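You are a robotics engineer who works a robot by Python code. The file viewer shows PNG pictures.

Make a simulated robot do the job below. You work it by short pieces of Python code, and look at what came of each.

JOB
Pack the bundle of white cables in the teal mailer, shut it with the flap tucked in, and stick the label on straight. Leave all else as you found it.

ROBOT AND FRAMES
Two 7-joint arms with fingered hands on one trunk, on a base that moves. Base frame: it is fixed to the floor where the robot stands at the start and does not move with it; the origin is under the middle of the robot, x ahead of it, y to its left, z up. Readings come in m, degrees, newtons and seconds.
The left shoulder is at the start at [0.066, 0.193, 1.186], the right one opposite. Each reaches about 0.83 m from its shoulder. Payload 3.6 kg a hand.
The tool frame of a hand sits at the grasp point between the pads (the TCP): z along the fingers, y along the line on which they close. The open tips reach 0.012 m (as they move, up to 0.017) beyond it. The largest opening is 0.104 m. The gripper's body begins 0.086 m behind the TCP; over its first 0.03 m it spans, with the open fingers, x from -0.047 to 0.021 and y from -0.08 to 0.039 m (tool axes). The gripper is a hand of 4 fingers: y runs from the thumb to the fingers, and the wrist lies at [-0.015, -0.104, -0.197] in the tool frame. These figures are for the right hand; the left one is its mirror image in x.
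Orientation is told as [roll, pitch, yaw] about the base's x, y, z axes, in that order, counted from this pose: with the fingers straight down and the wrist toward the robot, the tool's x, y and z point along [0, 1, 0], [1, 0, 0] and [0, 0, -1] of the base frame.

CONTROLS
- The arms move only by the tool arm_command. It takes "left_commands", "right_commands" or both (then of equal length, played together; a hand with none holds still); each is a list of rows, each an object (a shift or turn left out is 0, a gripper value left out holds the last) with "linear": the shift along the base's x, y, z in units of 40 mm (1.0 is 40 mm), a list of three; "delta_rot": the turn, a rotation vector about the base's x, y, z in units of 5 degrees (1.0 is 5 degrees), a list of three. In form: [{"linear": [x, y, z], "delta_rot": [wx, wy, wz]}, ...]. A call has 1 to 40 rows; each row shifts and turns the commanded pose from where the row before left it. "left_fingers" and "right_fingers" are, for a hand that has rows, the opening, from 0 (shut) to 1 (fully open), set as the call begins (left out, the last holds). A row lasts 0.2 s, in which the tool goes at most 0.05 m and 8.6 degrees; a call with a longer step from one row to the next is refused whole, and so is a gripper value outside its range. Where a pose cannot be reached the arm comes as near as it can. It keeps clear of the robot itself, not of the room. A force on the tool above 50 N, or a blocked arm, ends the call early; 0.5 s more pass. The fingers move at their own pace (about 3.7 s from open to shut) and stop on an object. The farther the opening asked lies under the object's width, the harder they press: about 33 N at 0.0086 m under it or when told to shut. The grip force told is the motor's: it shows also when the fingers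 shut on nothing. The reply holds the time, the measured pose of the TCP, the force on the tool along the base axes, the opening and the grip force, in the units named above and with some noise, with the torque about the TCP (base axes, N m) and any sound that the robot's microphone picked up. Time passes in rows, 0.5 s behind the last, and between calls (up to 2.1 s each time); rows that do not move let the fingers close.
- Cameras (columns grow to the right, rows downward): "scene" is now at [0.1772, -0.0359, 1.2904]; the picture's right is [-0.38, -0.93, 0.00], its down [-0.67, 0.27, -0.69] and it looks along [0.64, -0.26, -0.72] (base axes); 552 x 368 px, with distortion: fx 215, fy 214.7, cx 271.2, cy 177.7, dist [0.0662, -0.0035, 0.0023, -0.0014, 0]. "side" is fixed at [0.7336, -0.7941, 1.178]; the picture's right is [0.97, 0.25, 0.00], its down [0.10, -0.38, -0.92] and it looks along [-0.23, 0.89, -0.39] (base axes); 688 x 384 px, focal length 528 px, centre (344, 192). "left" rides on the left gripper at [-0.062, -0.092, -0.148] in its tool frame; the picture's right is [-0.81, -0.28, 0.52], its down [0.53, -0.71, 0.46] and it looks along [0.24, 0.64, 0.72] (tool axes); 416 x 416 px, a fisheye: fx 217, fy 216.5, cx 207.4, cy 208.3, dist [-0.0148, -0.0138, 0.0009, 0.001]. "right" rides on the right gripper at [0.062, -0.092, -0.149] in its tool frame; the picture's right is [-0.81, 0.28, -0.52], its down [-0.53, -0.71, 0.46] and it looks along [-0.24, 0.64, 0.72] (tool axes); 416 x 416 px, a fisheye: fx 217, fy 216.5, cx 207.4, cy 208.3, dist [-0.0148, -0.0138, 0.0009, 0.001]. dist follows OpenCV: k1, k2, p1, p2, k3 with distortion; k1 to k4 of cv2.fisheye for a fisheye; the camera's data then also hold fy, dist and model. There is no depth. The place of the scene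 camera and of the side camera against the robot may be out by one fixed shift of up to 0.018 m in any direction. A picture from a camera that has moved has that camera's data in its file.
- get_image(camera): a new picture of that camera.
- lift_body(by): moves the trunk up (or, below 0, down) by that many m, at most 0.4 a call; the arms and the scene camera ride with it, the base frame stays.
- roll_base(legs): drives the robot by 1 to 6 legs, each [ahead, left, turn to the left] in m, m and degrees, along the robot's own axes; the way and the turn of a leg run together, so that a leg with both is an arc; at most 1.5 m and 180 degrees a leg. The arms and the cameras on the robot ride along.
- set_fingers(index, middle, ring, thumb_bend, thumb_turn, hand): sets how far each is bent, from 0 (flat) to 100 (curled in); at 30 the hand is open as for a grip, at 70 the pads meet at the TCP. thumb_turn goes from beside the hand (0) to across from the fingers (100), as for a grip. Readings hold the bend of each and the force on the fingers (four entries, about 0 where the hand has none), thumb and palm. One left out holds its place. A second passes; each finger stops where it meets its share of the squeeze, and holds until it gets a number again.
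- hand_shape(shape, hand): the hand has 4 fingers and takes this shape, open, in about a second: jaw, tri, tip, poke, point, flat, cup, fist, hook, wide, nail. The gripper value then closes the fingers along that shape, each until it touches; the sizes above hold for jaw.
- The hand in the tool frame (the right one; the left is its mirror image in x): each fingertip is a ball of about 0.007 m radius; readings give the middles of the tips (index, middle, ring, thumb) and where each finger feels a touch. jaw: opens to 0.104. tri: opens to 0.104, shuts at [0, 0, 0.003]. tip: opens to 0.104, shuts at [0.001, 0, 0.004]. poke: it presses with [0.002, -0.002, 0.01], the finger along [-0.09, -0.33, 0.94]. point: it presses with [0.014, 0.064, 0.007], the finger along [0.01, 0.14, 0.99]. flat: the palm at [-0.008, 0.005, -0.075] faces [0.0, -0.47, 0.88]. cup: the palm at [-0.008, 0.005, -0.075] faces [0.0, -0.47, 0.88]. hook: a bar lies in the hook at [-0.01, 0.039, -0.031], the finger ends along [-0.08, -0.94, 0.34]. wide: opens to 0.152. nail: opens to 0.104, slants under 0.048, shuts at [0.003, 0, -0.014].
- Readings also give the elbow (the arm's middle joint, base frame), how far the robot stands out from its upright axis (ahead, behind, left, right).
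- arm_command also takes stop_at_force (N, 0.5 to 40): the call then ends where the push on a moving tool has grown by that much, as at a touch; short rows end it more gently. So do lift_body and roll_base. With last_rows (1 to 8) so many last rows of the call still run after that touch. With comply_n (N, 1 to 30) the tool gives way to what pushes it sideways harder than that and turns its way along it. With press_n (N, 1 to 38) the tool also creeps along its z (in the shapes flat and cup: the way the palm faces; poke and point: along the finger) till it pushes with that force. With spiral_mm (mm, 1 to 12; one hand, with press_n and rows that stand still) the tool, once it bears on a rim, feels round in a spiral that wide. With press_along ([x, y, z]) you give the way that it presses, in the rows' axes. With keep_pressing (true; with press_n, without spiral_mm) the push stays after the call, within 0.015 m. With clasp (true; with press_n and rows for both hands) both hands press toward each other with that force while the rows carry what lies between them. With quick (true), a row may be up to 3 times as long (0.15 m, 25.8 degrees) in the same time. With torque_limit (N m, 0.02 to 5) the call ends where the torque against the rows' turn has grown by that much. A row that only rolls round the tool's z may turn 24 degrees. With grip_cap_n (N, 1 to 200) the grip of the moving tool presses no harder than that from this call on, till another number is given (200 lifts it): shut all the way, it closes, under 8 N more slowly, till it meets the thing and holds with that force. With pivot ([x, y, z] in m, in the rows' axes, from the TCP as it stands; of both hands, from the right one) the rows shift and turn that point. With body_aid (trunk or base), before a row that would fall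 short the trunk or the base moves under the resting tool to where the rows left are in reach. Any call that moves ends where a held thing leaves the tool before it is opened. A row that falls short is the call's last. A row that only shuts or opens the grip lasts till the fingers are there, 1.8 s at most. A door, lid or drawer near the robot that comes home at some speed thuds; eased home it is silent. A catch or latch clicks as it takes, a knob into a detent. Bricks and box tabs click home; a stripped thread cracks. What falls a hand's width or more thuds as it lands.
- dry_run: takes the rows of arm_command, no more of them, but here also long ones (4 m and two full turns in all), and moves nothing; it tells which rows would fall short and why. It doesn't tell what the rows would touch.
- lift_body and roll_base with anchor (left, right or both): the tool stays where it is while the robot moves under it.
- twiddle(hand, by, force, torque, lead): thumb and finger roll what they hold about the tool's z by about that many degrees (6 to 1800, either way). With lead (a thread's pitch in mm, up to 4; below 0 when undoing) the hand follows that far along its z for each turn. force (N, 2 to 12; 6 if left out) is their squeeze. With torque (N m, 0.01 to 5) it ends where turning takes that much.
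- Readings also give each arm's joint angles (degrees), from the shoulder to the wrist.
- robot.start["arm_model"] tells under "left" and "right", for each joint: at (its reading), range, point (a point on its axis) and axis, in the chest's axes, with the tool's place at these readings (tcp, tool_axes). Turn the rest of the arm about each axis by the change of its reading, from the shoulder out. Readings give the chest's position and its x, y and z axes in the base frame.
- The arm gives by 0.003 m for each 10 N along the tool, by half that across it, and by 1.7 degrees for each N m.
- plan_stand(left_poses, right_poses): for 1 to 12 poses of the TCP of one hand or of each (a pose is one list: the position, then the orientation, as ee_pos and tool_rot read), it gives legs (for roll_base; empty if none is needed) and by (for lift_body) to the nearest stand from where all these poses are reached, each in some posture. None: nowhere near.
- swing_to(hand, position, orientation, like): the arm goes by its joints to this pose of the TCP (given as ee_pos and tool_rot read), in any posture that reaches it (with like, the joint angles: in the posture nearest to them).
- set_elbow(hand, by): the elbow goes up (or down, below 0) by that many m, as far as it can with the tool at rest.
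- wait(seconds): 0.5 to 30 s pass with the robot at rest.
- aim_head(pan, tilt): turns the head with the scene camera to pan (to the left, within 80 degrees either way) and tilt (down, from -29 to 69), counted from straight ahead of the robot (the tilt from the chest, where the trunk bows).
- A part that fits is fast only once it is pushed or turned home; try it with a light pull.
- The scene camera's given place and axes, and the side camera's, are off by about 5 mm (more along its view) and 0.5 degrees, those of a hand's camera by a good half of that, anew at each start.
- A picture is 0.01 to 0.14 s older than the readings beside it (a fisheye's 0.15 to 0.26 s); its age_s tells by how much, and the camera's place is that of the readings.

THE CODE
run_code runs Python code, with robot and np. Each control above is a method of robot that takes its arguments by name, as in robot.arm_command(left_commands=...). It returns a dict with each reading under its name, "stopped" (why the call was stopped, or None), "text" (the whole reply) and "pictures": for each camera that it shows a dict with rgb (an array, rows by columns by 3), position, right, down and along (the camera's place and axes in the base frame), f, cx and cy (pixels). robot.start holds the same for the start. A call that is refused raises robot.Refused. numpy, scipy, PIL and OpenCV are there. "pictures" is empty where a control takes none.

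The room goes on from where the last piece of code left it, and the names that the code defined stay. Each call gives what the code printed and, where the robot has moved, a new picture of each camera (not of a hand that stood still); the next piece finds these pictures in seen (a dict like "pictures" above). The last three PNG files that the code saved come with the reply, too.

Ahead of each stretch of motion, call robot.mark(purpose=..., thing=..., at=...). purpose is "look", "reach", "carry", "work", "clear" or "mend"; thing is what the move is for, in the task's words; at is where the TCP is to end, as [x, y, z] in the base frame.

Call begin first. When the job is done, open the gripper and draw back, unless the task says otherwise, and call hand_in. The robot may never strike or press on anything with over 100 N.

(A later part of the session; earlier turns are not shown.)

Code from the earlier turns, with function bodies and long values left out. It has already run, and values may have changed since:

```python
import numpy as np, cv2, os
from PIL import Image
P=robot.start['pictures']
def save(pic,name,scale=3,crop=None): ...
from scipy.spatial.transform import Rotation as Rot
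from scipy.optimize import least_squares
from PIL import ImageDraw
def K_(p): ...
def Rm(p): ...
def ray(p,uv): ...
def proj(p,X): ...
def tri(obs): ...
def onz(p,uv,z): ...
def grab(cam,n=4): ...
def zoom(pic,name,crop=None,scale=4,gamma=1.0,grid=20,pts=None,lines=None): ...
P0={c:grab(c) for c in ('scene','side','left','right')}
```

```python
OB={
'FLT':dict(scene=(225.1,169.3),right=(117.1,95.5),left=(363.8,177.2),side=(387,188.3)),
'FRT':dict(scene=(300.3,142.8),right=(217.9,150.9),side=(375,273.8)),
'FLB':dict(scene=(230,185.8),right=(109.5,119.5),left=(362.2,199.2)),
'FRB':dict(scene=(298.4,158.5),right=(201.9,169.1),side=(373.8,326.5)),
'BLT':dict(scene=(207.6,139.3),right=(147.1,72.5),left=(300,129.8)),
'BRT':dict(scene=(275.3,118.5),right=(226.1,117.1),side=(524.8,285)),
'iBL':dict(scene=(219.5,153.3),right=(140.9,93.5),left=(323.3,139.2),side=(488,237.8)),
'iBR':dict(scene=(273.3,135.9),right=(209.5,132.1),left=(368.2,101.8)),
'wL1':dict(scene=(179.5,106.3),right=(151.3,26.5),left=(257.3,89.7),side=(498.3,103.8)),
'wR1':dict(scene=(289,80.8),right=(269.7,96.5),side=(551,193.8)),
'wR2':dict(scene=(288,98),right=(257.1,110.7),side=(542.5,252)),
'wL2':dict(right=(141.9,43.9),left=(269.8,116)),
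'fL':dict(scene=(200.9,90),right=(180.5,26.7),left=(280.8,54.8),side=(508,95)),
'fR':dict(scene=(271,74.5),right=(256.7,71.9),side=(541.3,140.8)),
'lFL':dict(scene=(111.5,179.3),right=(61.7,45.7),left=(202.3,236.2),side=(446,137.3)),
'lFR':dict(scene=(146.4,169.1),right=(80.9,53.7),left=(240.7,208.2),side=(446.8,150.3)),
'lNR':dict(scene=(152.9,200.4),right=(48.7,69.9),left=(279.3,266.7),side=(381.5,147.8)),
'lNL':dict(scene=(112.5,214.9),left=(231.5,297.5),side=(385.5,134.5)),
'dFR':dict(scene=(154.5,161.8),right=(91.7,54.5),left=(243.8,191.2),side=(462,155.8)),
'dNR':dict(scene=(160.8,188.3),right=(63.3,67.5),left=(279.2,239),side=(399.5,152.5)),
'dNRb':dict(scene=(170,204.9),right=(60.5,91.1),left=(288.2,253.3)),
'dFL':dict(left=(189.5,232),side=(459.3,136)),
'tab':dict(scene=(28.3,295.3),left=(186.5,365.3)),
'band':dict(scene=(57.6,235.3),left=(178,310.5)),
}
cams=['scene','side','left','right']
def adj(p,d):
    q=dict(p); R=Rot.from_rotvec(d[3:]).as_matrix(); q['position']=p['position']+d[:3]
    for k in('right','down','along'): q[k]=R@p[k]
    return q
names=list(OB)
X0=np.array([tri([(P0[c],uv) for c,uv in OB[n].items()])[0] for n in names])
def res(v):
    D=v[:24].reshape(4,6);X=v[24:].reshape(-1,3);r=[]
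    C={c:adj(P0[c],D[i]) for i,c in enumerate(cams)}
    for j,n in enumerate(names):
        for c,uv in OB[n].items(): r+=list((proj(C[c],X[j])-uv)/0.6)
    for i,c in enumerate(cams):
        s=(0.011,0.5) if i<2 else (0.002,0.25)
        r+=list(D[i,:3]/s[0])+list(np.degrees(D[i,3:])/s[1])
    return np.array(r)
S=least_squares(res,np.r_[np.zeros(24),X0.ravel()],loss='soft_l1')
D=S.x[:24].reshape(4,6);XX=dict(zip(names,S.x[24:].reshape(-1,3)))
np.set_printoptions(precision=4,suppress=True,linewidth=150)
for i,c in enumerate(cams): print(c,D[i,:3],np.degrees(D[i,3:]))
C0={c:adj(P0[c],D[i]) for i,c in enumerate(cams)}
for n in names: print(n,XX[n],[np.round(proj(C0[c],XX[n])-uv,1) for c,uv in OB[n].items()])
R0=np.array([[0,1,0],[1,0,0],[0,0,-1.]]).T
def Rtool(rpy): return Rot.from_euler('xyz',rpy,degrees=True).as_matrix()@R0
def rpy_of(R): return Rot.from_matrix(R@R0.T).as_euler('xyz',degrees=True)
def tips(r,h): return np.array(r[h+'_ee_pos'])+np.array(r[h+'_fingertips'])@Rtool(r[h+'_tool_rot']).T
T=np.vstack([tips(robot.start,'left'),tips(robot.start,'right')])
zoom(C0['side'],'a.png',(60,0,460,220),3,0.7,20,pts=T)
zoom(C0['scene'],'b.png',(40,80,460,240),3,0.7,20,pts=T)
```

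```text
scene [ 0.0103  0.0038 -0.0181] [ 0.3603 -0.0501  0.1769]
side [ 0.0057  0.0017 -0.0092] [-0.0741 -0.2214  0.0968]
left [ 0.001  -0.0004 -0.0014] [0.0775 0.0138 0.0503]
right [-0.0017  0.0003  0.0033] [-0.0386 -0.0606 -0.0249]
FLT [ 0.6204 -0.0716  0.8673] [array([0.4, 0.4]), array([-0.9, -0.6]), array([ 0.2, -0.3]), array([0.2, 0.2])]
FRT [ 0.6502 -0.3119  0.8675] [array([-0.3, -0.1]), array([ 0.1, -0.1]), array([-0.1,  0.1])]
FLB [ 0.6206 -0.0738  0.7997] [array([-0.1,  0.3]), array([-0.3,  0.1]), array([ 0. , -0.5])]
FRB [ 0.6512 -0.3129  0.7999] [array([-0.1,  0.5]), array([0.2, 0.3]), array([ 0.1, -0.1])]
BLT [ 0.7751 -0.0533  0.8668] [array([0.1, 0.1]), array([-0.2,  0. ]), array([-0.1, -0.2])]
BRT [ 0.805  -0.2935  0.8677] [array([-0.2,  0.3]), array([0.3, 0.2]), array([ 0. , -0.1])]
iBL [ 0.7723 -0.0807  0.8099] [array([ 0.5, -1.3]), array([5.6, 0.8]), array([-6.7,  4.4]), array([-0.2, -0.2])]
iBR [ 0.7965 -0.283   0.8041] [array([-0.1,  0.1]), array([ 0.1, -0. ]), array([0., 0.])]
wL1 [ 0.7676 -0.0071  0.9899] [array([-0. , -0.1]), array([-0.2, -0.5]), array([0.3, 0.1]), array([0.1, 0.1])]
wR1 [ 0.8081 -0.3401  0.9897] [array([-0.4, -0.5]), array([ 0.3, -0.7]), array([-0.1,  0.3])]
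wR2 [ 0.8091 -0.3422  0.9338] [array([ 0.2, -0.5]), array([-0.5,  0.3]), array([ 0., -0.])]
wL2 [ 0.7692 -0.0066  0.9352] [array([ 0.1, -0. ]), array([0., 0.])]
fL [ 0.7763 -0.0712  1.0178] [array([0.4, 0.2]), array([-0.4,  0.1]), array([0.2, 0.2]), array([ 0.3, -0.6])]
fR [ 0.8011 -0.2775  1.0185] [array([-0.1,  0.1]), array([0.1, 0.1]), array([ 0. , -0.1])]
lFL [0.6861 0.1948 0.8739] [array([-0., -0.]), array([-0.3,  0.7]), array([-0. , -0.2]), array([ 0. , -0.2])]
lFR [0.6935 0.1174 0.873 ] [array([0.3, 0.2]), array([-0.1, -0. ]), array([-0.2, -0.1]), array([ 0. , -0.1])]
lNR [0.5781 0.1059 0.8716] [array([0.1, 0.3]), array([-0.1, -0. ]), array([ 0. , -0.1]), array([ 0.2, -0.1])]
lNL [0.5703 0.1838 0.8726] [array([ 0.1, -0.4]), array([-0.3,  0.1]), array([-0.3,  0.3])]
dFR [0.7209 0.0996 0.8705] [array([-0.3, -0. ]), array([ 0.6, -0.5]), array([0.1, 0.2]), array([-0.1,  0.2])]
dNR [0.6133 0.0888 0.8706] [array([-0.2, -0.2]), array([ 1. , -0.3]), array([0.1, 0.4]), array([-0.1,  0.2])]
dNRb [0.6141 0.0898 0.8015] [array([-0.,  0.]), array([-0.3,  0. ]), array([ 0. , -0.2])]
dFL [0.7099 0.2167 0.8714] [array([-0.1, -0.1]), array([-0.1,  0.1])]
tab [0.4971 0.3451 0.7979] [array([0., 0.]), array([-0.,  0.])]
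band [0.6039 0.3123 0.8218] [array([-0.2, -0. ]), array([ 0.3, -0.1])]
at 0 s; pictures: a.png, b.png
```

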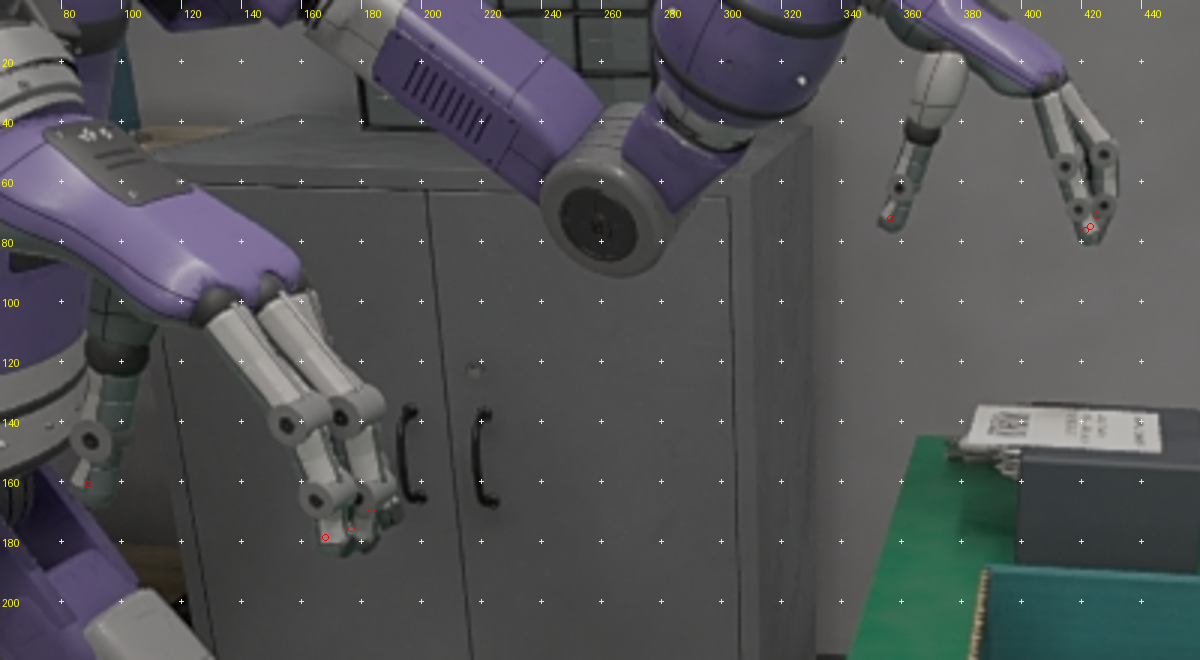

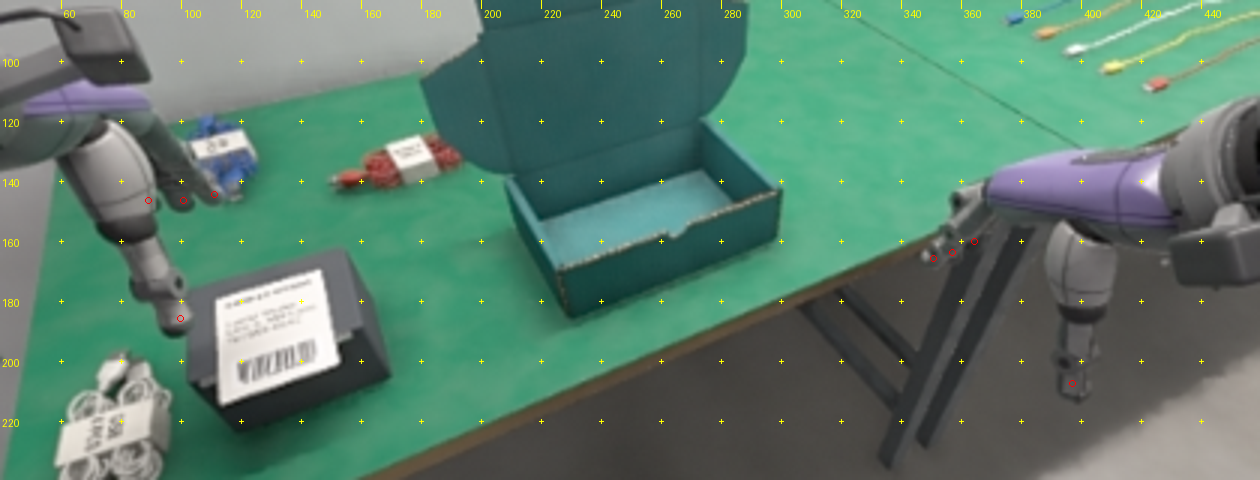

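```python
sc=lambda x,y:(x/8+25-.5,y/8+150-.5)
for z in (0.822,0.826,0.83):
    B=np.array([onz(C0['scene'],sc(*q),z) for q in [(265,686),(288,574),(531,504),(519,607)]]); print(z,B[:,:2].round(4).tolist(),B.mean(0))
print('band bottom right', onz(C0['scene'],sc(569,645),0.80), onz(C0['scene'],sc(577,545),0.80))
print('plug near',tri([(C0['scene'],sc(375,872)),(C0['left'],(204,338.5))]))
print('plug near low',onz(C0['scene'],sc(385,905),0.806),'far',onz(C0['scene'],sc(445,375),0.822),onz(C0['scene'],sc(490,395),0.808))
print('table edge',[onz(C0['scene'],q,0.80) for q in [(28.3,295.3),(184.5,227.5),(314.5,172.5)]])
for q in [(755,66),(290,146)]:
    d=ray(C0['scene'],(q[0]/8+169.5,q[1]/8+44.5)); 
    U=np.array([np.cos(np.radians(6.95)),np.sin(np.radians(6.95)),0]); p=C0['scene']['position']; t=((XX['fL']-p)@U+0.002)/(d@U); print('flap top',p+t*d)
zoom(C0['right'],'a.png',(0,30,110,110),10,0.8,10)
zoom(C0['side'],'b.png',(560,150,688,260),8,0.7,10)
AM=robot.start['arm_model']
def fk(h,q,chest_p=None,chest_R=None):
    m=AM[h]; R=np.eye(3); t=np.zeros(3); pts=[]
    for i in range(7):
        a=np.array(m['axis'][i]);a/=np.linalg.norm(a);p=np.array(m['point'][i]); pts.append(R@p+t)
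        Ri=Rot.from_rotvec(a*np.radians(q[i]-m['at'][i])).as_matrix()
        t=t+R@(p-Ri@p); R=R@Ri
    tcp=R@np.array(m['tcp'])+t; Rt=R@np.array(m['tool_axes']).T
    return chest_R@tcp+chest_p, chest_R@Rt, np.array(pts)@chest_R.T+chest_p
CP0=np.array(robot.start['chest position']);CR0=np.array(robot.start['chest axes']).T
def stand(x,y,a):
    R=Rot.from_euler('z',a,degrees=True).as_matrix(); return R@CP0+[x,y,0],R@CR0
def ik(h,p,R,q0,ch):
    rg=np.array(AM[h]['range'])
    def f(q):
        a,b,_=fk(h,q,*ch); return np.r_[(a-p)*1000,np.degrees(Rot.from_matrix(b@R.T).as_rotvec())*3,(q-q0)*0.01]
    s=least_squares(f,np.clip(q0,rg[:,0]+1,rg[:,1]-1),bounds=(rg[:,0],rg[:,1])); return s.x,np.linalg.norm(s.fun[:6])
print(fk('left',robot.start['left_joint angles'],CP0,CR0))
def longrows(p0,Ra,wps):
    rows=[]
    for p,R in wps:
        rows.append({'linear':((np.array(p)-p0)/0.04).tolist(),'delta_rot':(np.degrees(Rot.from_matrix(R@Ra.T).as_rotvec())/5).tolist()}); p0=np.array(p);Ra=R
    return rows
p0=np.array(robot.start['left_ee_pos']);Ra=Rtool(robot.start['left_tool_rot'])
for rpy in ([0,0,-80],[10,0,-80],[0,0,100],[-15,0,100]):
    r=robot.dry_run(left_commands=longrows(p0,Ra,[((0.62,0.285,0.93),Rtool(rpy)),((0.62,0.285,0.815),Rtool(rpy))])); print(rpy,r['text'])
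```

```text
0.822 [[0.6035, 0.3117], [0.6436, 0.3149], [0.645, 0.2577], [0.6054, 0.2551]] [0.6244 0.2849 0.822 ]
0.826 [[0.5998, 0.3086], [0.6396, 0.3118], [0.641, 0.2551], [0.6017, 0.2526]] [0.6205 0.282  0.826 ]
0.83 [[0.5962, 0.3056], [0.6355, 0.3087], [0.6369, 0.2525], [0.598, 0.25]] [0.6167 0.2792 0.83  ]
band bottom right [0.6053 0.2541 0.8   ] [0.6444 0.257  0.8   ]
plug near (array([0.5376, 0.2808, 0.8125]), [array([-0.1,  0. ]), array([ 0.1, -0. ])])
plug near low [0.5312 0.2809 0.806 ] far [0.7125 0.2892 0.822 ] [0.7137 0.2849 0.808 ]
table edge [array([0.4958, 0.3435, 0.8   ]), array([0.5299, 0.0626, 0.8   ]), array([ 0.5755, -0.3302,  0.8   ])]
flap top [ 0.801  -0.2576  1.0773]
flap top [ 0.7816 -0.0982  1.0783]
(array([0.58  , 0.1394, 1.0007]), array([[-0.    ,  1.    ,  0.0014],
       [ 1.    ,  0.    , -0.0002],
       [-0.0002,  0.0014, -1.    ]]), array([[0.0664, 0.1243, 1.1861],
       [0.0664, 0.1923, 1.1861],
       [0.1306, 0.2134, 1.1214],
       [0.3016, 0.2535, 0.9883],
       [0.3741, 0.2244, 1.0453],
       [0.4753, 0.1545, 1.1977],
       [0.5084, 0.1545, 1.1539]]))
[0, 0, -80] left hand would fall short: row 2 (row 2: the arm is stretched; short by 0.019 m and 0.0 degrees; the last pose is in reach with the trunk moved by -0.15 m; with body_aid the robot looks for a place from which the rows are in reach)
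left fingertips at the last pose, as now bent (base frame): [[0.623, 0.227, 0.811], [0.64, 0.229, 0.81], [0.657, 0.231, 0.814], [0.609, 0.343, 0.812]]
[10, 0, -80] every row is in reach
left fingertips at the last pose, as now bent (base frame): [[0.624, 0.227, 0.81], [0.641, 0.229, 0.812], [0.657, 0.23, 0.819], [0.609, 0.343, 0.812]]
[0, 0, 100] every row is in reach
left fingertips at the last pose, as now bent (base frame): [[0.615, 0.343, 0.811], [0.598, 0.341, 0.81], [0.581, 0.339, 0.814], [0.63, 0.227, 0.812]]
[-15, 0, 100] every row is in reach
left fingertips at the last pose, as now bent (base frame): [[0.616, 0.343, 0.813], [0.6, 0.341, 0.808], [0.582, 0.339, 0.807], [0.63, 0.227, 0.812]]
at 0 s; pictures: scene, side, a.png, b.png
```

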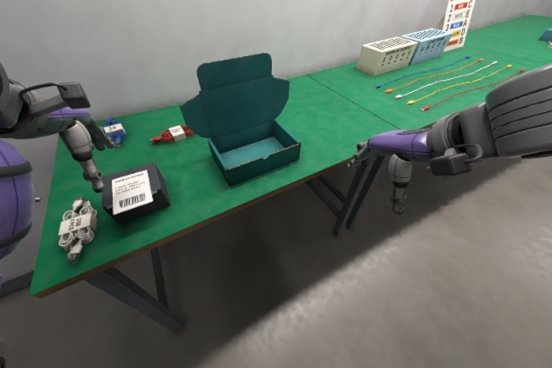

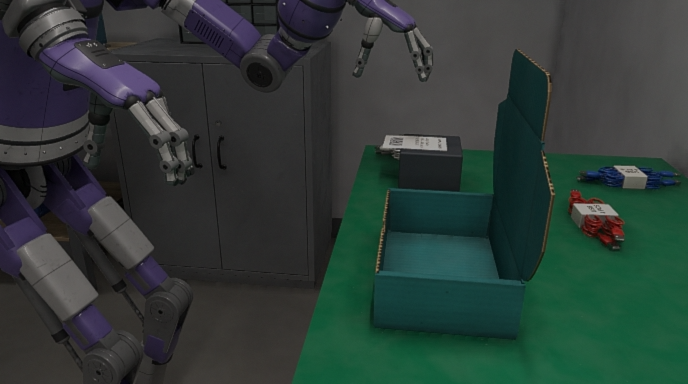

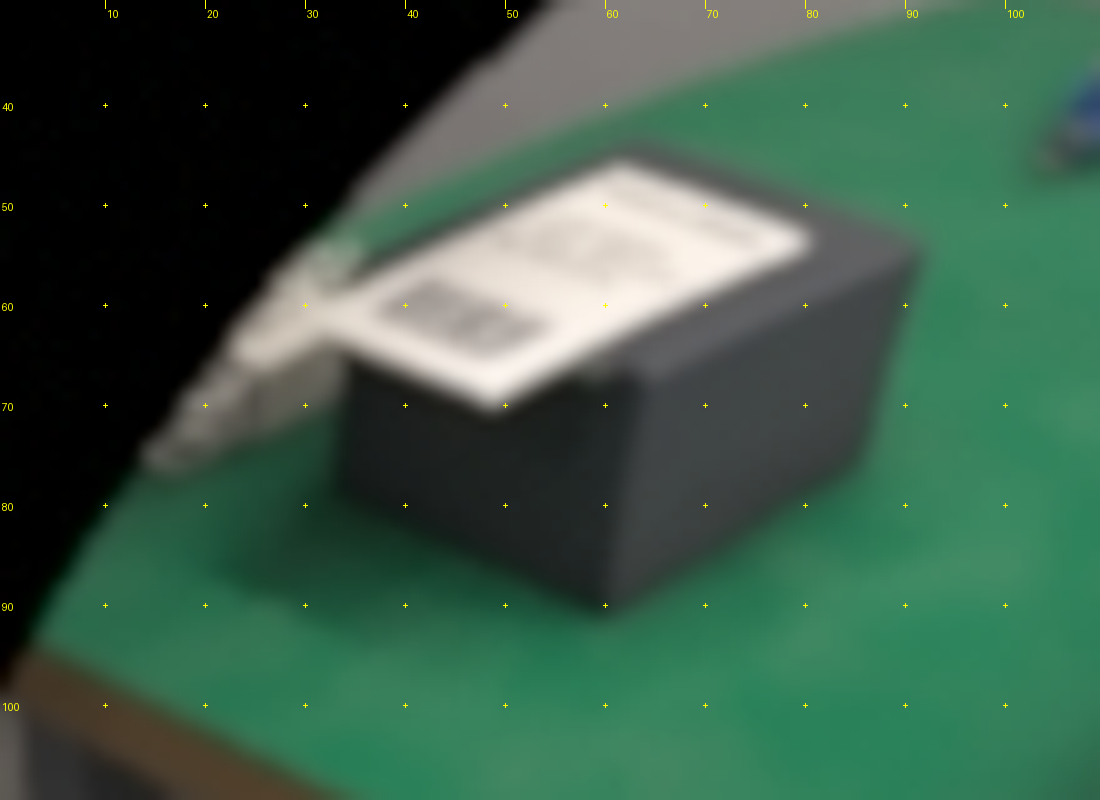

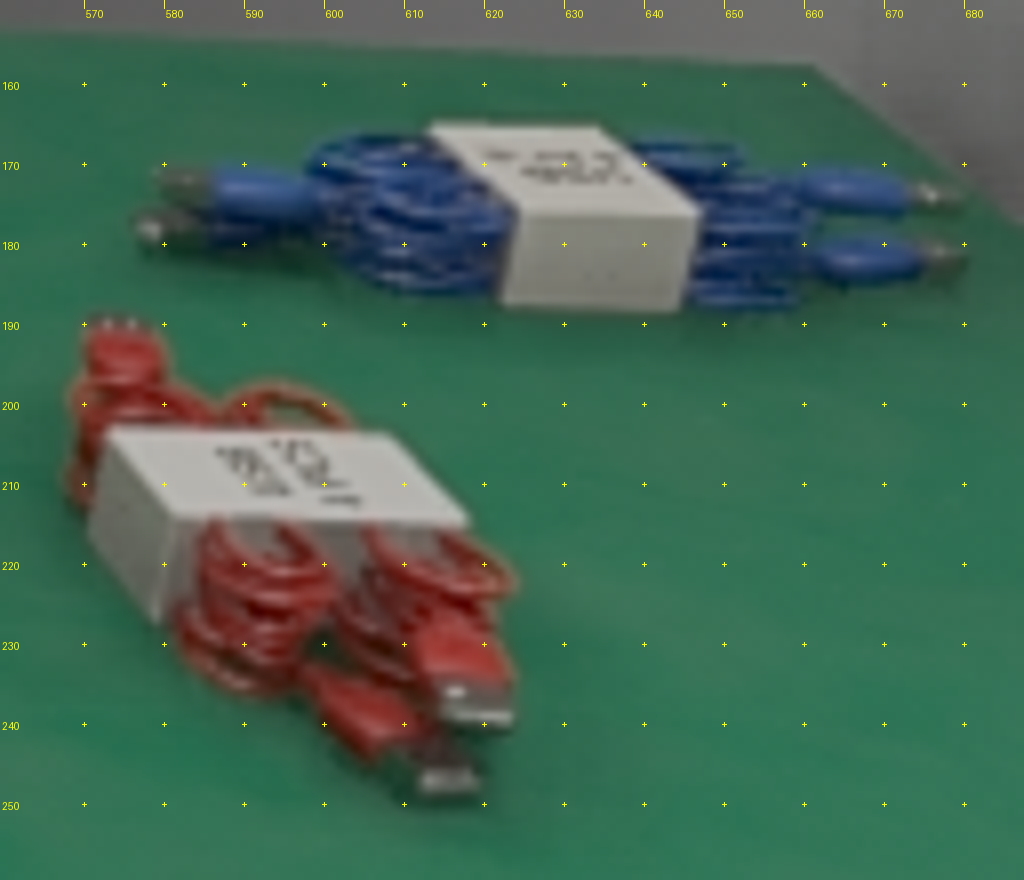

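```python
from scipy.spatial.transform import Slerp
from scipy.interpolate import PchipInterpolator
def Rz(a): return Rot.from_euler('z',a,degrees=True).as_matrix()
def Ry(a): return Rot.from_euler('y',a,degrees=True).as_matrix()
def Rx(a): return Rot.from_euler('x',a,degrees=True).as_matrix()
BOX=dict(c=np.array([0.7127,-0.1826,0]),a=7.0)
def bp(u,v,z): return BOX['c']+Rz(BOX['a'])@np.array([u,v,z])
def bR(R): return Rz(BOX['a'])@R
def tob(p): return (np.array(p)-BOX['c'])@Rz(BOX['a'])
def track(h,q,ch,p0,Ra,wps,n=8):
    out=[]
    for p,R in wps:
        sl=Slerp([0,1],Rot.from_matrix([Ra,R])); worst=0
        for t in np.linspace(0,1,n+1)[1:]:
            q,e=ik(h,p0+(np.array(p)-p0)*t,sl(t).as_matrix(),q,ch); worst=max(worst,e)
        p0=np.array(p);Ra=R; pts=fk(h,q,*ch)[2]
        print('  ',h,np.round(q),'err',round(worst,1),'elbow',pts[3].round(2),'wrist',pts[5].round(2))
    return q
qL=np.array(robot.start['left_joint angles']);qR=np.array(robot.start['right_joint angles'])
for R in (Rz(3)@Ry(-8)@Rz(-90)@R0, Rz(3)@Ry(-6)@Rz(90)@R0):
    print(rpy_of(R)); w=[((0.624,0.285,0.9),R),((0.624,0.285,0.814),R)]
    track('left',qL,(CP0,CR0),p0,Ra,w)
    print(robot.dry_run(left_commands=longrows(p0,Ra,w))['text'])
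def side(h,al,tilt=0):
    s=1 if h=='left' else -1
    return Rz(s*al)@Rx(-s*(90-tilt))@R0
print(side('left',0))
for d in (0.52,0.57):
    b=bp(-d,0,0); ch=stand(b[0],b[1],7); print('stand',d,b)
    pr=Rz(7)@np.array(robot.start['right_ee_pos'])+b
    W=[(bp(0.0,-0.15,1.13),bR(Ry(-15)@R0)),(bp(0.076,-0.03,1.06),bR(Ry(-15)@R0)),(bp(0.045,-0.03,0.995),bR(Ry(-85)@R0)),(bp(0.076,-0.148,0.97),bR(side('right',10,10))),(bp(0.04,-0.09,0.97),bR(side('right',60,10)))]
    track('right',qR,ch,pr,bR(R0),W)
    W2=[(Rz(-7)@(p-b),Rz(-7)@R) for p,R in W]
    print(robot.dry_run(right_commands=longrows(np.array(robot.start['right_ee_pos']),R0,W2))['text'])
    pl=Rz(7)@p0+b
    W=[(bp(0,0,0.95),bR(R0)),(bp(0,0,0.818),bR(R0)),(bp(0.076,0.148,0.97),bR(side('left',10,10))),(bp(0.04,0.09,0.97),bR(side('left',60,10))),(np.array([0.59,0.146,0.872]),bR(Ry(-70)@R0)),(bp(-0.04,0,0.895),bR(Ry(-55)@R0))]
    track('left',qL,ch,pl,bR(R0),W)
    W2=[(Rz(-7)@(p-b),Rz(-7)@R) for p,R in W]
    print(robot.dry_run(left_commands=longrows(p0,R0,W2))['text'])
```

```text
[  8.   0. -87.]
   left [ 86.  26. -14.  42.  64. -97. -94.] err 0.0 elbow [0.33 0.32 1.07] wrist [0.61 0.39 1.1 ]
   left [  88.   22.  -16.   22.   62.  -86. -108.] err 0.0 elbow [0.34 0.3  1.07] wrist [0.61 0.39 1.01]
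every row is in reach
left fingertips at the last pose, as now bent (base frame): [[0.621, 0.227, 0.81], [0.638, 0.226, 0.811], [0.654, 0.226, 0.817], [0.62, 0.344, 0.811]]
[-6. -0. 93.]
   left [  76.    5.  -12.   66.  -27. -111.   88.] err 0.0 elbow [0.32 0.22 1.01] wrist [0.59 0.18 1.09]
   left [ 72.   4. -12.  56. -27. -99.  96.] err 0.0 elbow [0.31 0.21 0.99] wrist [0.59 0.18 1.01]
every row is in reach
left fingertips at the last pose, as now bent (base frame): [[0.626, 0.343, 0.811], [0.61, 0.343, 0.808], [0.592, 0.343, 0.811], [0.627, 0.226, 0.811]]
[[ 0.  1.  0.]
 [ 0.  0. -1.]
 [-1.  0. -0.]]
stand 0.52 [ 0.1966 -0.246   0.    ]
   right [  5. 147.  30. 127.  66. -42.  97.] err 0.0 elbow [ 0.43 -0.57  1.43] wrist [ 0.58 -0.36  1.29]
   right [-58. 147.  90. 109.  44. -77.  81.] err 13.2 elbow [ 0.58 -0.54  1.21] wrist [ 0.64 -0.26  1.22]
   right [-66. 147.  48. 116. -49. -95. 123.] err 60.3 elbow [ 0.57 -0.55  1.15] wrist [ 0.56 -0.32  0.97]
   right [-66. 123.  56.  92.  75.  29.  93.] err 39.4 elbow [ 0.51 -0.65  1.16] wrist [ 0.69 -0.51  0.99]
   right [-66. 147.  49. 121. 164.  96.  30.] err 11.6 elbow [ 0.57 -0.55  1.15] wrist [ 0.54 -0.32  0.98]
every row is in reach
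right fingertips at the last pose, as now bent (base frame): [[0.592, -0.139, 0.976], [0.591, -0.141, 0.959], [0.585, -0.144, 0.943], [0.532, -0.038, 0.97]]
   left [  64.    1.  -36.  110.    1. -110.   36.] err 0.0 elbow [ 0.45 -0.03  0.95] wrist [ 0.61 -0.18  1.15]
   left [ 52.   5. -40. 101.  -4. -89.  40.] err 0.0 elbow [ 0.39 -0.02  0.91] wrist [ 0.61 -0.18  1.02]
   left [ 45.  12.  12.  92.  74. -62.  25.] err 0.0 elbow [0.35 0.04 0.91] wrist [0.61 0.13 0.99]
   left [ 20. -23.  -4. 121. -23. -32.  82.] err 0.0 elbow [ 0.25 -0.17  0.9 ] wrist [ 0.52 -0.11  0.99]
   left [  3.   3.  28. 105. -36.  33.  53.] err 0.0 elbow [ 0.13 -0.03  0.89] wrist [0.37 0.13 0.84]
   left [  2. -23. -20. 115. -86.  -8.  57.] err 0.0 elbow [ 0.16 -0.19  0.92] wrist [ 0.45 -0.2   0.92]
every row is in reach
left fingertips at the last pose, as now bent (base frame): [[0.515, -0.006, 0.94], [0.516, 0.011, 0.94], [0.514, 0.028, 0.943], [0.447, 0.0, 0.845]]
stand 0.57 [ 0.1469 -0.2521  0.    ]
   right [ -4. 147.  35. 116.  69. -42.  89.] err 0.0 elbow [ 0.41 -0.57  1.41] wrist [ 0.58 -0.36  1.29]
   right [-60. 147.  90. 100.  43. -67.  76.] err 26.2 elbow [ 0.53 -0.55  1.2 ] wrist [ 0.63 -0.28  1.21]
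   right [-66. 147.  51. 109. -47. -86. 127.] err 64.2 elbow [ 0.53 -0.55  1.16] wrist [ 0.56 -0.33  0.98]
   right [-66. 132.  55.  79.  69.  31. 106.] err 42.8 elbow [ 0.49 -0.62  1.16] wrist [ 0.69 -0.51  0.99]
   right [-66. 147.  51. 111. 164.  86.  30.] err 16.0 elbow [ 0.53 -0.55  1.16] wrist [ 0.54 -0.32  0.98]
every row is in reach
right fingertips at the last pose, as now bent (base frame): [[0.642, -0.139, 0.976], [0.641, -0.141, 0.959], [0.635, -0.144, 0.943], [0.582, -0.038, 0.97]]
   left [  69.   -1.  -33.   98.    3. -103.   34.] err 0.0 elbow [ 0.42 -0.04  0.97] wrist [ 0.61 -0.18  1.15]
   left [ 58.   2. -37.  89.  -2. -83.  37.] err 0.0 elbow [ 0.37 -0.04  0.93] wrist [ 0.61 -0.18  1.02]
   left [ 55.  10.  12.  78.  73. -62.  19.] err 0.0 elbow [0.35 0.03 0.93] wrist [0.61 0.13 0.99]
   left [ 30. -23.  -0. 111. -23. -31.  82.] err 0.0 elbow [ 0.25 -0.17  0.9 ] wrist [ 0.52 -0.11  0.99]
   left [ 11.   6.  25. 100. -37.  30.  52.] err 0.0 elbow [ 0.12 -0.02  0.88] wrist [0.37 0.13 0.84]
   left [ 12. -23. -16. 108. -72. -10.  45.] err 0.0 elbow [ 0.16 -0.19  0.9 ] wrist [ 0.45 -0.2   0.92]
every row is in reach
left fingertips at the last pose, as now bent (base frame): [[0.565, -0.006, 0.94], [0.566, 0.011, 0.94], [0.564, 0.028, 0.943], [0.497, 0.0, 0.845]]
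at 0 s; pictures: scene, side
```

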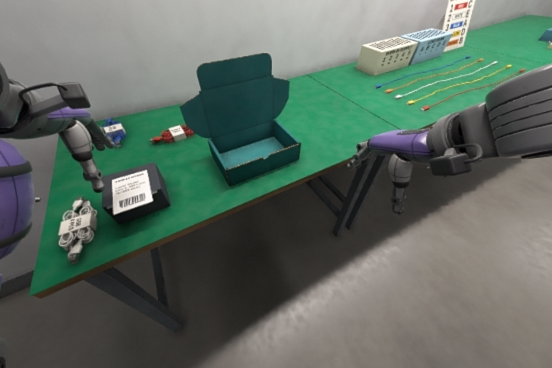

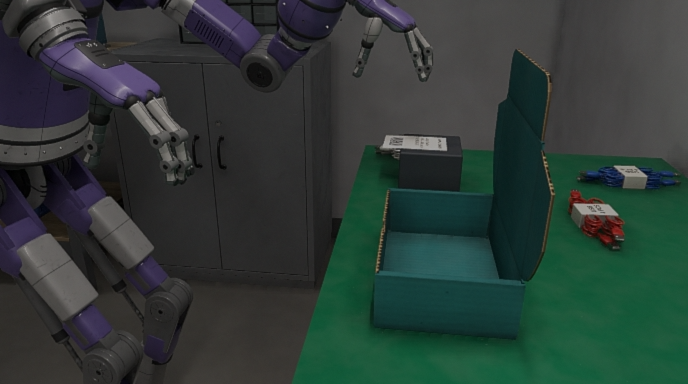

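```python
from scipy.spatial.transform import RotationSpline
CUR={h:(np.array(robot.start[h+'_ee_pos']),Rtool(robot.start[h+'_tool_rot'])) for h in('left','right')}
LAST=robot.start
def upd(r,show=('left','right'),full=False):
    global LAST
    LAST=r
    for h in('left','right'):
        if h+'_ee_pos' in r: CUR[h]=(np.array(r[h+'_ee_pos']),Rtool(r[h+'_tool_rot']))
    if full: print(r['text']); return r
    print('t',r.get('time_s'),'stopped',r['stopped'])
    for k in r:
        if k not in robot.start: print('  ',k,r[k])
    for h in show:
        print(' ',h,r[h+'_ee_pos'],r[h+'_tool_rot'],'box',tob(r[h+'_ee_pos']),'F',r[h+'_contact_force'],'T',r[h+'_ft_torque'],'w',r[h+'_width'],'g',r[h+'_gripper_force'],'ff',r.get(h+'_finger forces'),'q',r[h+'_joint angles'],'el',r[h+'_elbow'])
    return r
def ang(Ra,Rb): return np.degrees(Rot.from_matrix(Rb@Ra.T).magnitude())
def to_rows(h,poses):
    p,R=CUR[h]; return longrows(p,R,poses)
def path(W,v=0.035,w=6.5,nmin=2):
    # W: {hand:[(p,R),...]} same count; smooth eased poses per row
    hs=list(W); A={h:[CUR[h]]+[(np.array(p,float),R) for p,R in W[h]] for h in hs}
    m=len(A[hs[0]]); 
    c=[max(max(np.linalg.norm(A[h][i+1][0]-A[h][i][0])/v,ang(A[h][i][1],A[h][i+1][1])/w,0.05) for h in hs) for i in range(m-1)]
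    T=np.r_[0,np.cumsum(c)]; n=max(nmin,int(np.ceil(T[-1]))+1)
    while True:
        sp=np.ones(n)
        if n>3: sp[0]=0.5; sp[-1]=0.35; sp[-2]=0.75
        ts=(np.cumsum(sp)/sp.sum()*T[-1]).clip(0,T[-1]); out={}; ok=True
        for h in hs:
            Pp=PchipInterpolator(T,np.array([a[0] for a in A[h]]))(ts); Rr=Slerp(T,Rot.from_matrix([a[1] for a in A[h]]))(ts).as_matrix()
            out[h]=list(zip(Pp,Rr))
            for r in to_rows(h,out[h]):
                if np.linalg.norm(r['linear'])*0.04>0.049 or np.linalg.norm(r['delta_rot'])*5>8.5: ok=False
        if ok: return out
        n+=1
def play(out,hold=0,check=True,full=False,**kw):
    rows={h:to_rows(h,out[h])+[{'linear':[0,0,0]}]*hold for h in out}; n=len(next(iter(rows.values())))
    for i in range(0,n,40):
        a={h+'_commands':rows[h][i:i+40] for h in rows}
        if check:
            t=robot.dry_run(**a)['text']
            if 'fall short' in t: print('DRY:',t); return None
        r=upd(robot.arm_command(**a,**kw),show=list(out),full=full)
        if r['stopped']: break
    return r
def go(W,v=0.035,w=6.5,**kw): return play(path(W,v,w),**kw)
Dside=D[1].copy(); Dscene=D[0].copy()
def cal(p,cam):
    if cam=='side': return adj(p,Dside)
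    if cam=='scene': return adj(p,Dscene)
    return p
def look(cams=('scene','side','left','right'),n=3): return {c:cal(grab(c,n),c) for c in cams}
Rg=Rz(3)@Ry(-5)@Rz(90)@R0
G=np.array([0.627,0.285,0.8145])
robot.mark(purpose='reach',thing='bundle of white cables',at=G.tolist())
r=go({'left':[((0.618,0.265,0.95),Rz(-18)@Rg),((0.627,0.285,0.875),Rg)]},left_fingers=0.82,full=True)
V=look(('left','scene'))
Bn=[onz(C0['scene'],sc(*q),0.822) for q in [(265,686),(288,574),(531,504),(519,607)]]
zoom(V['left'],'a.png',(100,120,360,380),4,0.8,20,pts=Bn+list(tips(LAST,'left')))
```

```text
time_s: 3.7
left_ee_pos: [0.6253, 0.2862, 0.8761]
left_tool_rot: [-4.7, -0.1, 92.7]
left_contact_force: [-0.2, 0.2, 0.5]
left_ft_torque: [-0.03, 0.01, -0.02]
left_width: 0.0849
left_gripper_force: 0.1
left_shape: jaw
left_bend: [37.0, 37.0, 37.0, 37.0, 98.0]
left_finger forces: [0.0, 0.0, 0.0, 0.1, 0.0, 0.0]
left_fingertips: [[-0.0063, 0.0503, 0.0043], [0.0112, 0.0495, 0.0041], [0.0271, 0.0494, 0.0], [0.0006, -0.0511, 0.0032]]
left_joint angles: [75.5, 3.9, -10.0, 61.3, -28.6, -107.4, 88.7]
left_elbow: [0.3173, 0.2069, 1.0031]
right_ee_pos: [0.3728, -0.3124, 0.9663]
right_tool_rot: [0.0, 0.0, 0.1]
right_contact_force: [-0.5, -0.7, -0.6]
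right_ft_torque: [-0.01, 0.03, 0.02]
right_width: 0.1038
right_gripper_force: 0.2
right_shape: jaw
right_bend: [30.0, 30.0, 30.0, 30.0, 97.0]
right_finger forces: [0.0, 0.0, 0.0, 0.0, 0.0, 0.1]
right_fingertips: [[0.0065, 0.0573, 0.0028], [-0.0102, 0.0587, 0.0037], [-0.0283, 0.0597, 0.0002], [-0.0002, -0.0592, 0.001]]
right_joint angles: [31.8, 119.6, -27.1, 143.6, 46.3, -35.3, 78.4]
right_elbow: [0.078, -0.4714, 1.3294]
left joints allow a turn about the tool's z of: [180.0, -30.0]
trunk travel left (down, up): [-0.419, 0.117]
robot x, y, heading: [0.0024, -0.0044, -0.1]
stands out: [0.697, 0.26, 0.359, 0.549]
chest position: [0.0484, -0.0003, 1.1951]
chest axes: [[0.8941, 0.0, -0.4479], [0.0, 1.0, 0.0], [0.4479, 0.0, 0.8941]]
head pan, tilt: [-22.2, 46.3]
at 4 s; pictures: scene, left, side, a.png
```

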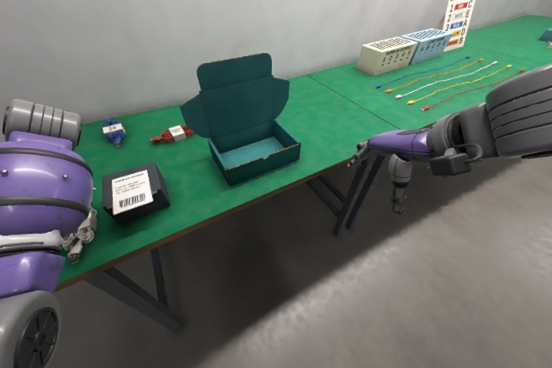

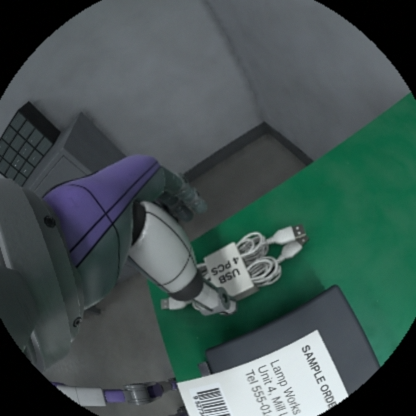

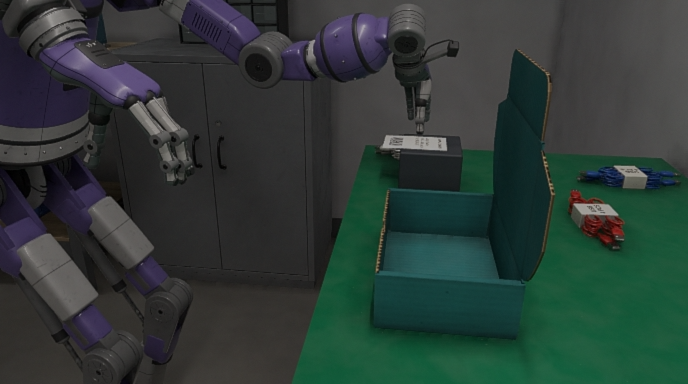

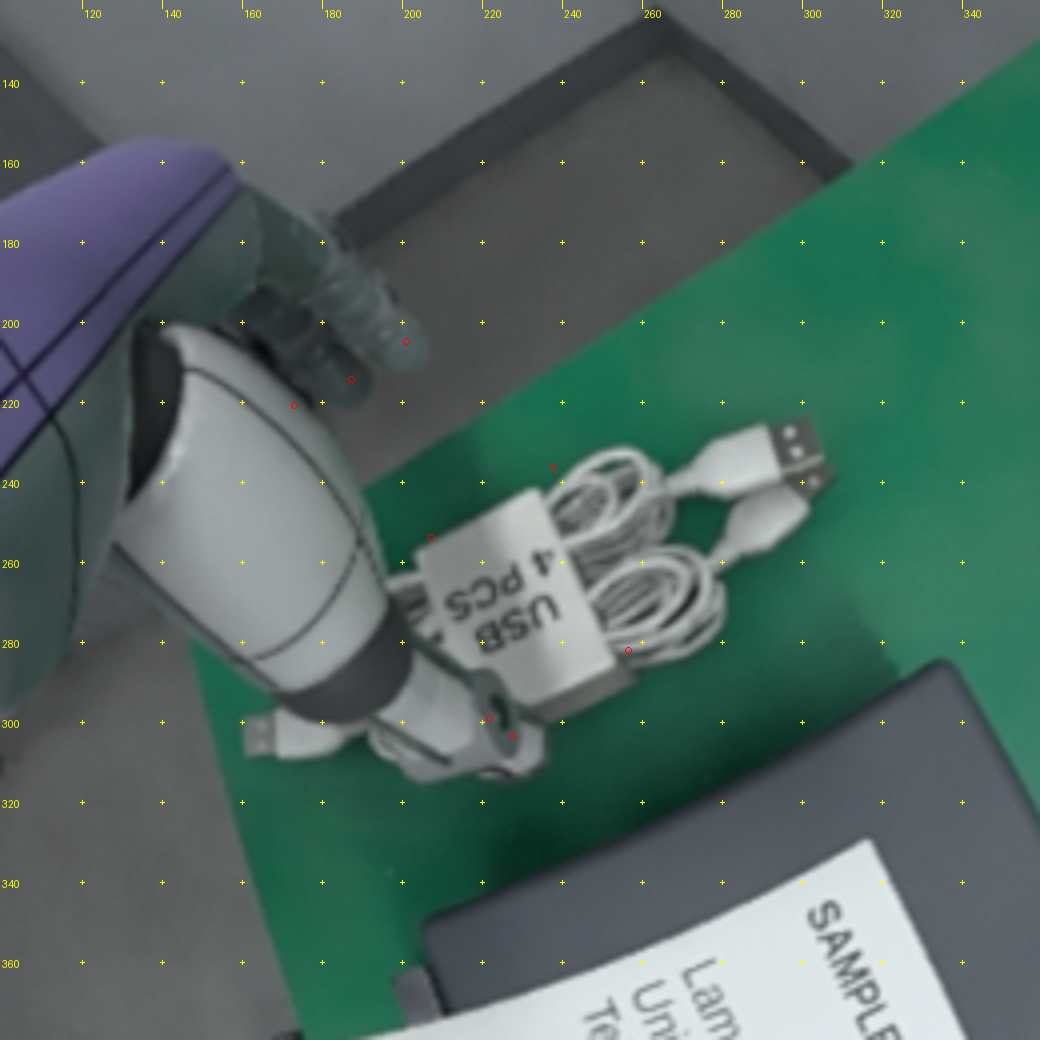

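```python
V1=V
Bt=[tri([(V['left'],a),(C0['scene'],sc(*b))]) for a,b in [((202.7,257),(265,686)),((233.3,240.8),(288,574)),((253,284.5),(531,504))]]
for b in Bt: print(b)
print(onz(V['left'],(316.5,328.8),0.872), onz(V['left'],(335,283.5),0.871))
Bc=(Bt[0][0]+Bt[2][0])/2; print(Bc)
G=np.array([Bc[0]+0.003,Bc[1],0.8155])
r=go({'left':[(G,Rg)]},v=0.02)
if not r['stopped']:
    r=upd(robot.arm_command(left_commands=[{}]*5,left_fingers=0.0,grip_cap_n=14),show=['left'])
print(r['left_fingertips'])
```

```text
(array([0.599 , 0.3079, 0.8269]), [array([-0. , -0.1]), array([ 0.1, -0. ])])
(array([0.638 , 0.3101, 0.8273]), [array([-0.3, -0.4]), array([ 0.4, -0. ])])
(array([0.6415, 0.2557, 0.8255]), [array([0.2, 0.2]), array([-0.1,  0. ])])
[0.6808 0.1917 0.872 ] [0.7049 0.2151 0.871 ]
[0.6203 0.2818 0.8262]
t 5.0 stopped None
   left joints allow a turn about the tool's z of [170.0, -20.0]
  left [0.6246, 0.2819, 0.8132] [-5.1, 0.2, 93.2] box [-0.0308  0.4718  0.8132] F [0.6, 0.1, 0.2] T [0.05, -0.02, 0.04] w 0.0849 g 0.0 ff [0.0, 0.1, 0.1, 0.0, 0.0, 0.0] q [72.7, 3.5, -11.2, 54.6, -27.1, -99.8, 95.4] el [0.312, 0.2053, 0.9929]
t 7.7 stopped None
   left_mean force [0.05, 0.06, -0.08]
   left_touch [[-0.0061, 0.027, 0.0044], [0.011, 0.0246, 0.0035], [0.0267, 0.0241, 0.0], [-0.001, -0.0298, 0.0035]]
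   right_mean force [-0.01, -0.19, 0.15]
   left joints allow a turn about the tool's z of [170.0, -20.0]
  left [0.6245, 0.2819, 0.8134] [-5.1, 0.1, 93.2] box [-0.0309  0.4718  0.8134] F [0.0, -0.3, -0.1] T [0.04, -0.03, -0.01] w 0.0489 g 14.5 ff [7.3, 4.2, 2.3, 0.1, 13.7, 0.0] q [72.6, 3.5, -11.3, 54.7, -27.1, -99.8, 95.4] el [0.312, 0.2053, 0.9929]
[[-0.0059, 0.0303, 0.0035], [0.0109, 0.0304, 0.0039], [0.0273, 0.0287, 0.0001], [-0.0006, -0.0354, 0.0026]]
at 8 s; pictures: scene, left, side
```

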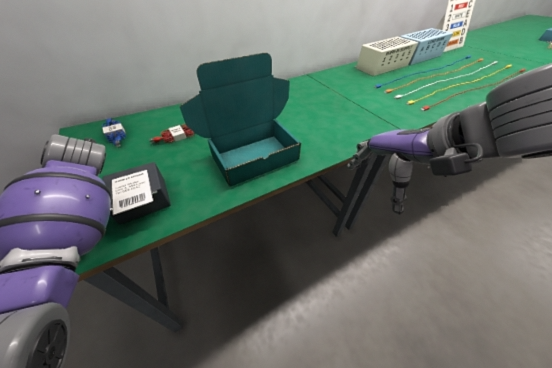

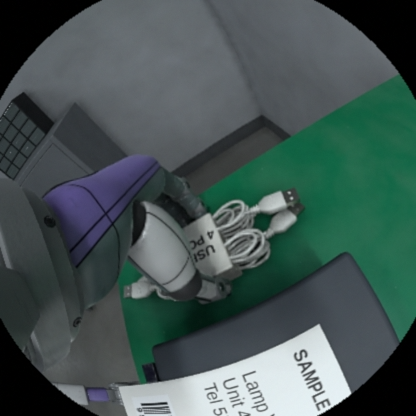

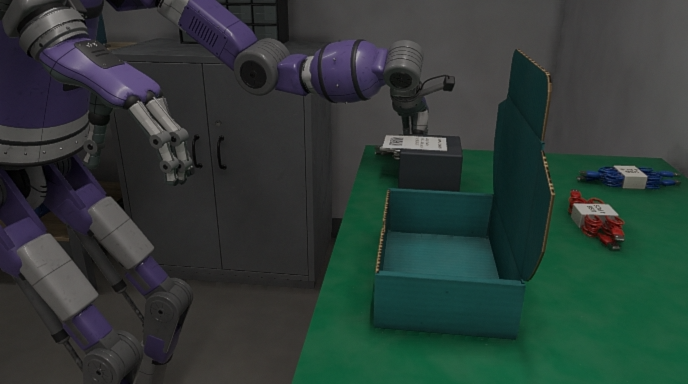

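```python
Vg=look(('left',))
def play(out,hold=0,check=True,full=False,**kw):
    rows={h:to_rows(h,out[h])+[{'linear':[0,0,0]}]*hold for h in out}; n=len(next(iter(rows.values())))
    keep=dict(CUR)
    for i in range(0,n,40):
        a={h+'_commands':rows[h][i:i+40] for h in rows}
        if check:
            t=robot.dry_run(**a)['text']
            if 'fall short' in t: print('DRY:',t); return None
        r=upd(robot.arm_command(**a,**kw),show=list(out),full=full)
        if r['stopped']: break
    if not r['stopped'] and hold<2 and not any(k in kw for k in('press_n','comply_n')):
        for h in out:
            if np.linalg.norm(out[h][-1][0]-CUR[h][0])<0.004: CUR[h]=(out[h][-1][0].copy(),out[h][-1][1].copy())
    return r
Rp=Rz(-93)@Rg
robot.mark(purpose='carry',thing='bundle of white cables',at=bp(0.003,0,0.818).tolist())
r=go({'left':[((0.622,0.282,0.90),Rg),((0.59,0.20,0.955),Rz(-28)@Rg),((0.535,0.0,0.955),Rp)]},v=0.04)
if r and not r['stopped']:
    print('grip',r['left_width'],r['left_gripper_force'])
    r=upd(robot.roll_base(legs=[[0.151,-0.259,7.0]]),full=True)
```

```text
t 11.6 stopped None
   left_touch [[-0.006, 0.0263, 0.0037], [0.0111, 0.0263, 0.0043], [0.0267, 0.0251, -0.0003], [0.001, -0.0296, 0.0026]]
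   left joints allow a turn about the tool's z of [170.0, -20.0]
  left [0.5346, -0.0021, 0.9553] [-5.0, -0.2, 0.3] box [-0.1548  0.2009  0.9553] F [-0.4, -0.3, -1.5] T [-0.03, 0.0, 0.02] w 0.0483 g 13.7 ff [7.3, 4.3, 2.0, 0.0, 13.8, 0.0] q [68.5, 6.3, -37.8, 108.2, 11.2, -105.3, 44.0] el [0.2939, 0.2097, 0.9692]
grip 0.0483 13.7
time_s: 14.6
left_ee_pos: [0.6983, -0.1847, 0.9543]
left_tool_rot: [-4.9, -0.2, 7.3]
left_contact_force: [-0.3, 0.8, -0.3]
left_ft_torque: [0.01, -0.02, 0.03]
left_width: 0.0478
left_gripper_force: 13.9
left_shape: jaw
left_bend: [52.0, 52.0, 53.0, 54.0, 100.0]
left_finger forces: [7.7, 4.6, 1.8, 0.0, 14.0, 0.0]
left_fingertips: [[-0.0064, 0.0309, 0.0041], [0.0111, 0.0315, 0.0043], [0.0273, 0.03, 0.0001], [0.0001, -0.0343, 0.003]]
left_touch: [[-0.0061, 0.0261, 0.0046], [0.0108, 0.0265, 0.0038], [0.027, 0.0247, 0.0], [0.0002, -0.0302, 0.0027]]
left_joint angles: [68.4, 6.3, -37.7, 108.2, 11.1, -105.3, 44.0]
left_elbow: [0.4323, -0.0063, 0.9692]
right_ee_pos: [0.5741, -0.5145, 0.966]
right_tool_rot: [0.0, 0.0, 7.0]
right_contact_force: [0.3, 0.8, -1.5]
right_ft_torque: [0.03, 0.01, 0.02]
right_width: 0.1038
right_gripper_force: 0.0
right_shape: jaw
right_bend: [30.0, 30.0, 30.0, 30.0, 97.0]
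right_finger forces: [0.0, 0.0, 0.0, 0.0, 0.0, 0.1]
right_fingertips: [[0.0065, 0.0573, 0.0028], [-0.0102, 0.0587, 0.0037], [-0.0283, 0.0597, 0.0002], [-0.0002, -0.0592, 0.001]]
right_joint angles: [31.9, 119.6, -27.1, 143.6, 46.4, -35.2, 78.4]
right_elbow: [0.3054, -0.7042, 1.33]
trunk travel left (down, up): [-0.419, 0.118]
robot x, y, heading: [0.1673, -0.2508, 7.0]
stands out: [0.6, 0.26, 0.276, 0.548]
chest position: [0.2146, -0.2435, 1.1958]
chest axes: [[0.8873, 0.1094, -0.448], [-0.1224, 0.9925, -0.0001], [0.4446, 0.0549, 0.8941]]
head pan, tilt: [-22.2, 46.3]
at 15 s; pictures: scene, right, left, side
```

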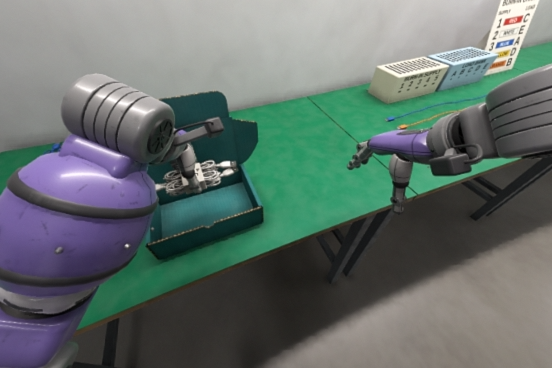

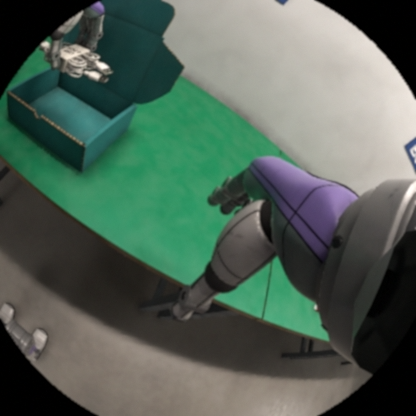

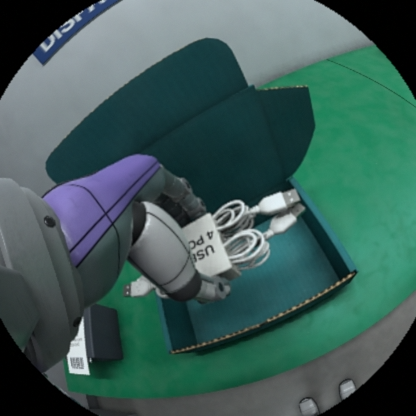

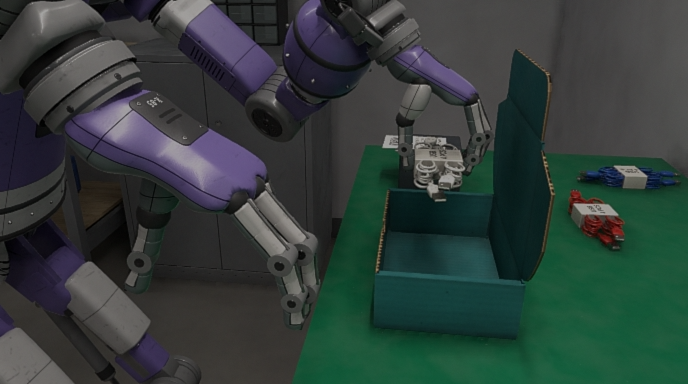

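```python
V2=look()
GM=dict(hw=0.121,hd=0.078,top=0.8673,wt=0.0095,uh=0.0765,zh=0.8675,L=0.151,vc=0.108,vf=0.104,F=0.06)
def lid(s,v,n,th):
    t=np.radians(th); return bp(GM['uh']-s*np.cos(t)-n*np.sin(t),v,GM['zh']+s*np.sin(t)-n*np.cos(t))
def wing(s,t,sg,ph,th,off=0):
    p=np.radians(ph); return lid(s,sg*(GM['vc']+t*np.cos(p)+off*np.sin(p)),t*np.sin(p)-off*np.cos(p),th)
def flap(t,v,ps,th,off=0):
    p=np.radians(ps); return lid(GM['L']+t*np.cos(p)+off*np.sin(p),v,t*np.sin(p)-off*np.cos(p),th)
WO=[(0.003,0),(0.006,0.012),(0.018,0.028),(0.04,0.045),(0.066,0.06),(0.122,0.06),(0.145,0)]
def model(th=90,pl=0,pr=0,ps=0):
    g=GM;hw,hd,tp=g['hw'],g['hd'],g['top'];L=[]
    for z in(0.80,tp): L.append([bp(a*hd,b*hw,z) for a,b in[(1,1),(1,-1),(-1,-1),(-1,1),(1,1)]])
    for b in(1,-1): L.append([bp(a*hd,b*(hw-g['wt']),tp) for a in(1,-1)])
    L.append([lid(s,v,0,th) for s,v in[(0,g['vc']),(g['L'],g['vc']),(g['L'],-g['vc']),(0,-g['vc'])]])
    L.append([wing(s,t,1,pl,th) for s,t in WO]);L.append([wing(s,t,-1,pr,th) for s,t in WO])
    vf=g['vf'];F=g['F']
    L.append([flap(t,v,ps,th) for t,v in[(0,vf),(F-.018,vf),(F-.005,vf-.005),(F,vf-.018),(F,-vf+.018),(F-.005,-vf+.005),(F-.018,-vf),(0,-vf)]])
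    return L
zoom(V2['left'],'a.png',(100,20,380,380),3.5,0.6,20,lines=model())
zoom(V2['right'],'b.png',(0,0,200,190),5,0.6,20,lines=model(),pts=tips(LAST,'left'))
zoom(V2['side'],'c.png',(360,40,570,345),4,0.6,20,lines=model(),pts=tips(LAST,'left'))
```

```text
at 15 s; pictures: a.png, b.png, c.png
```

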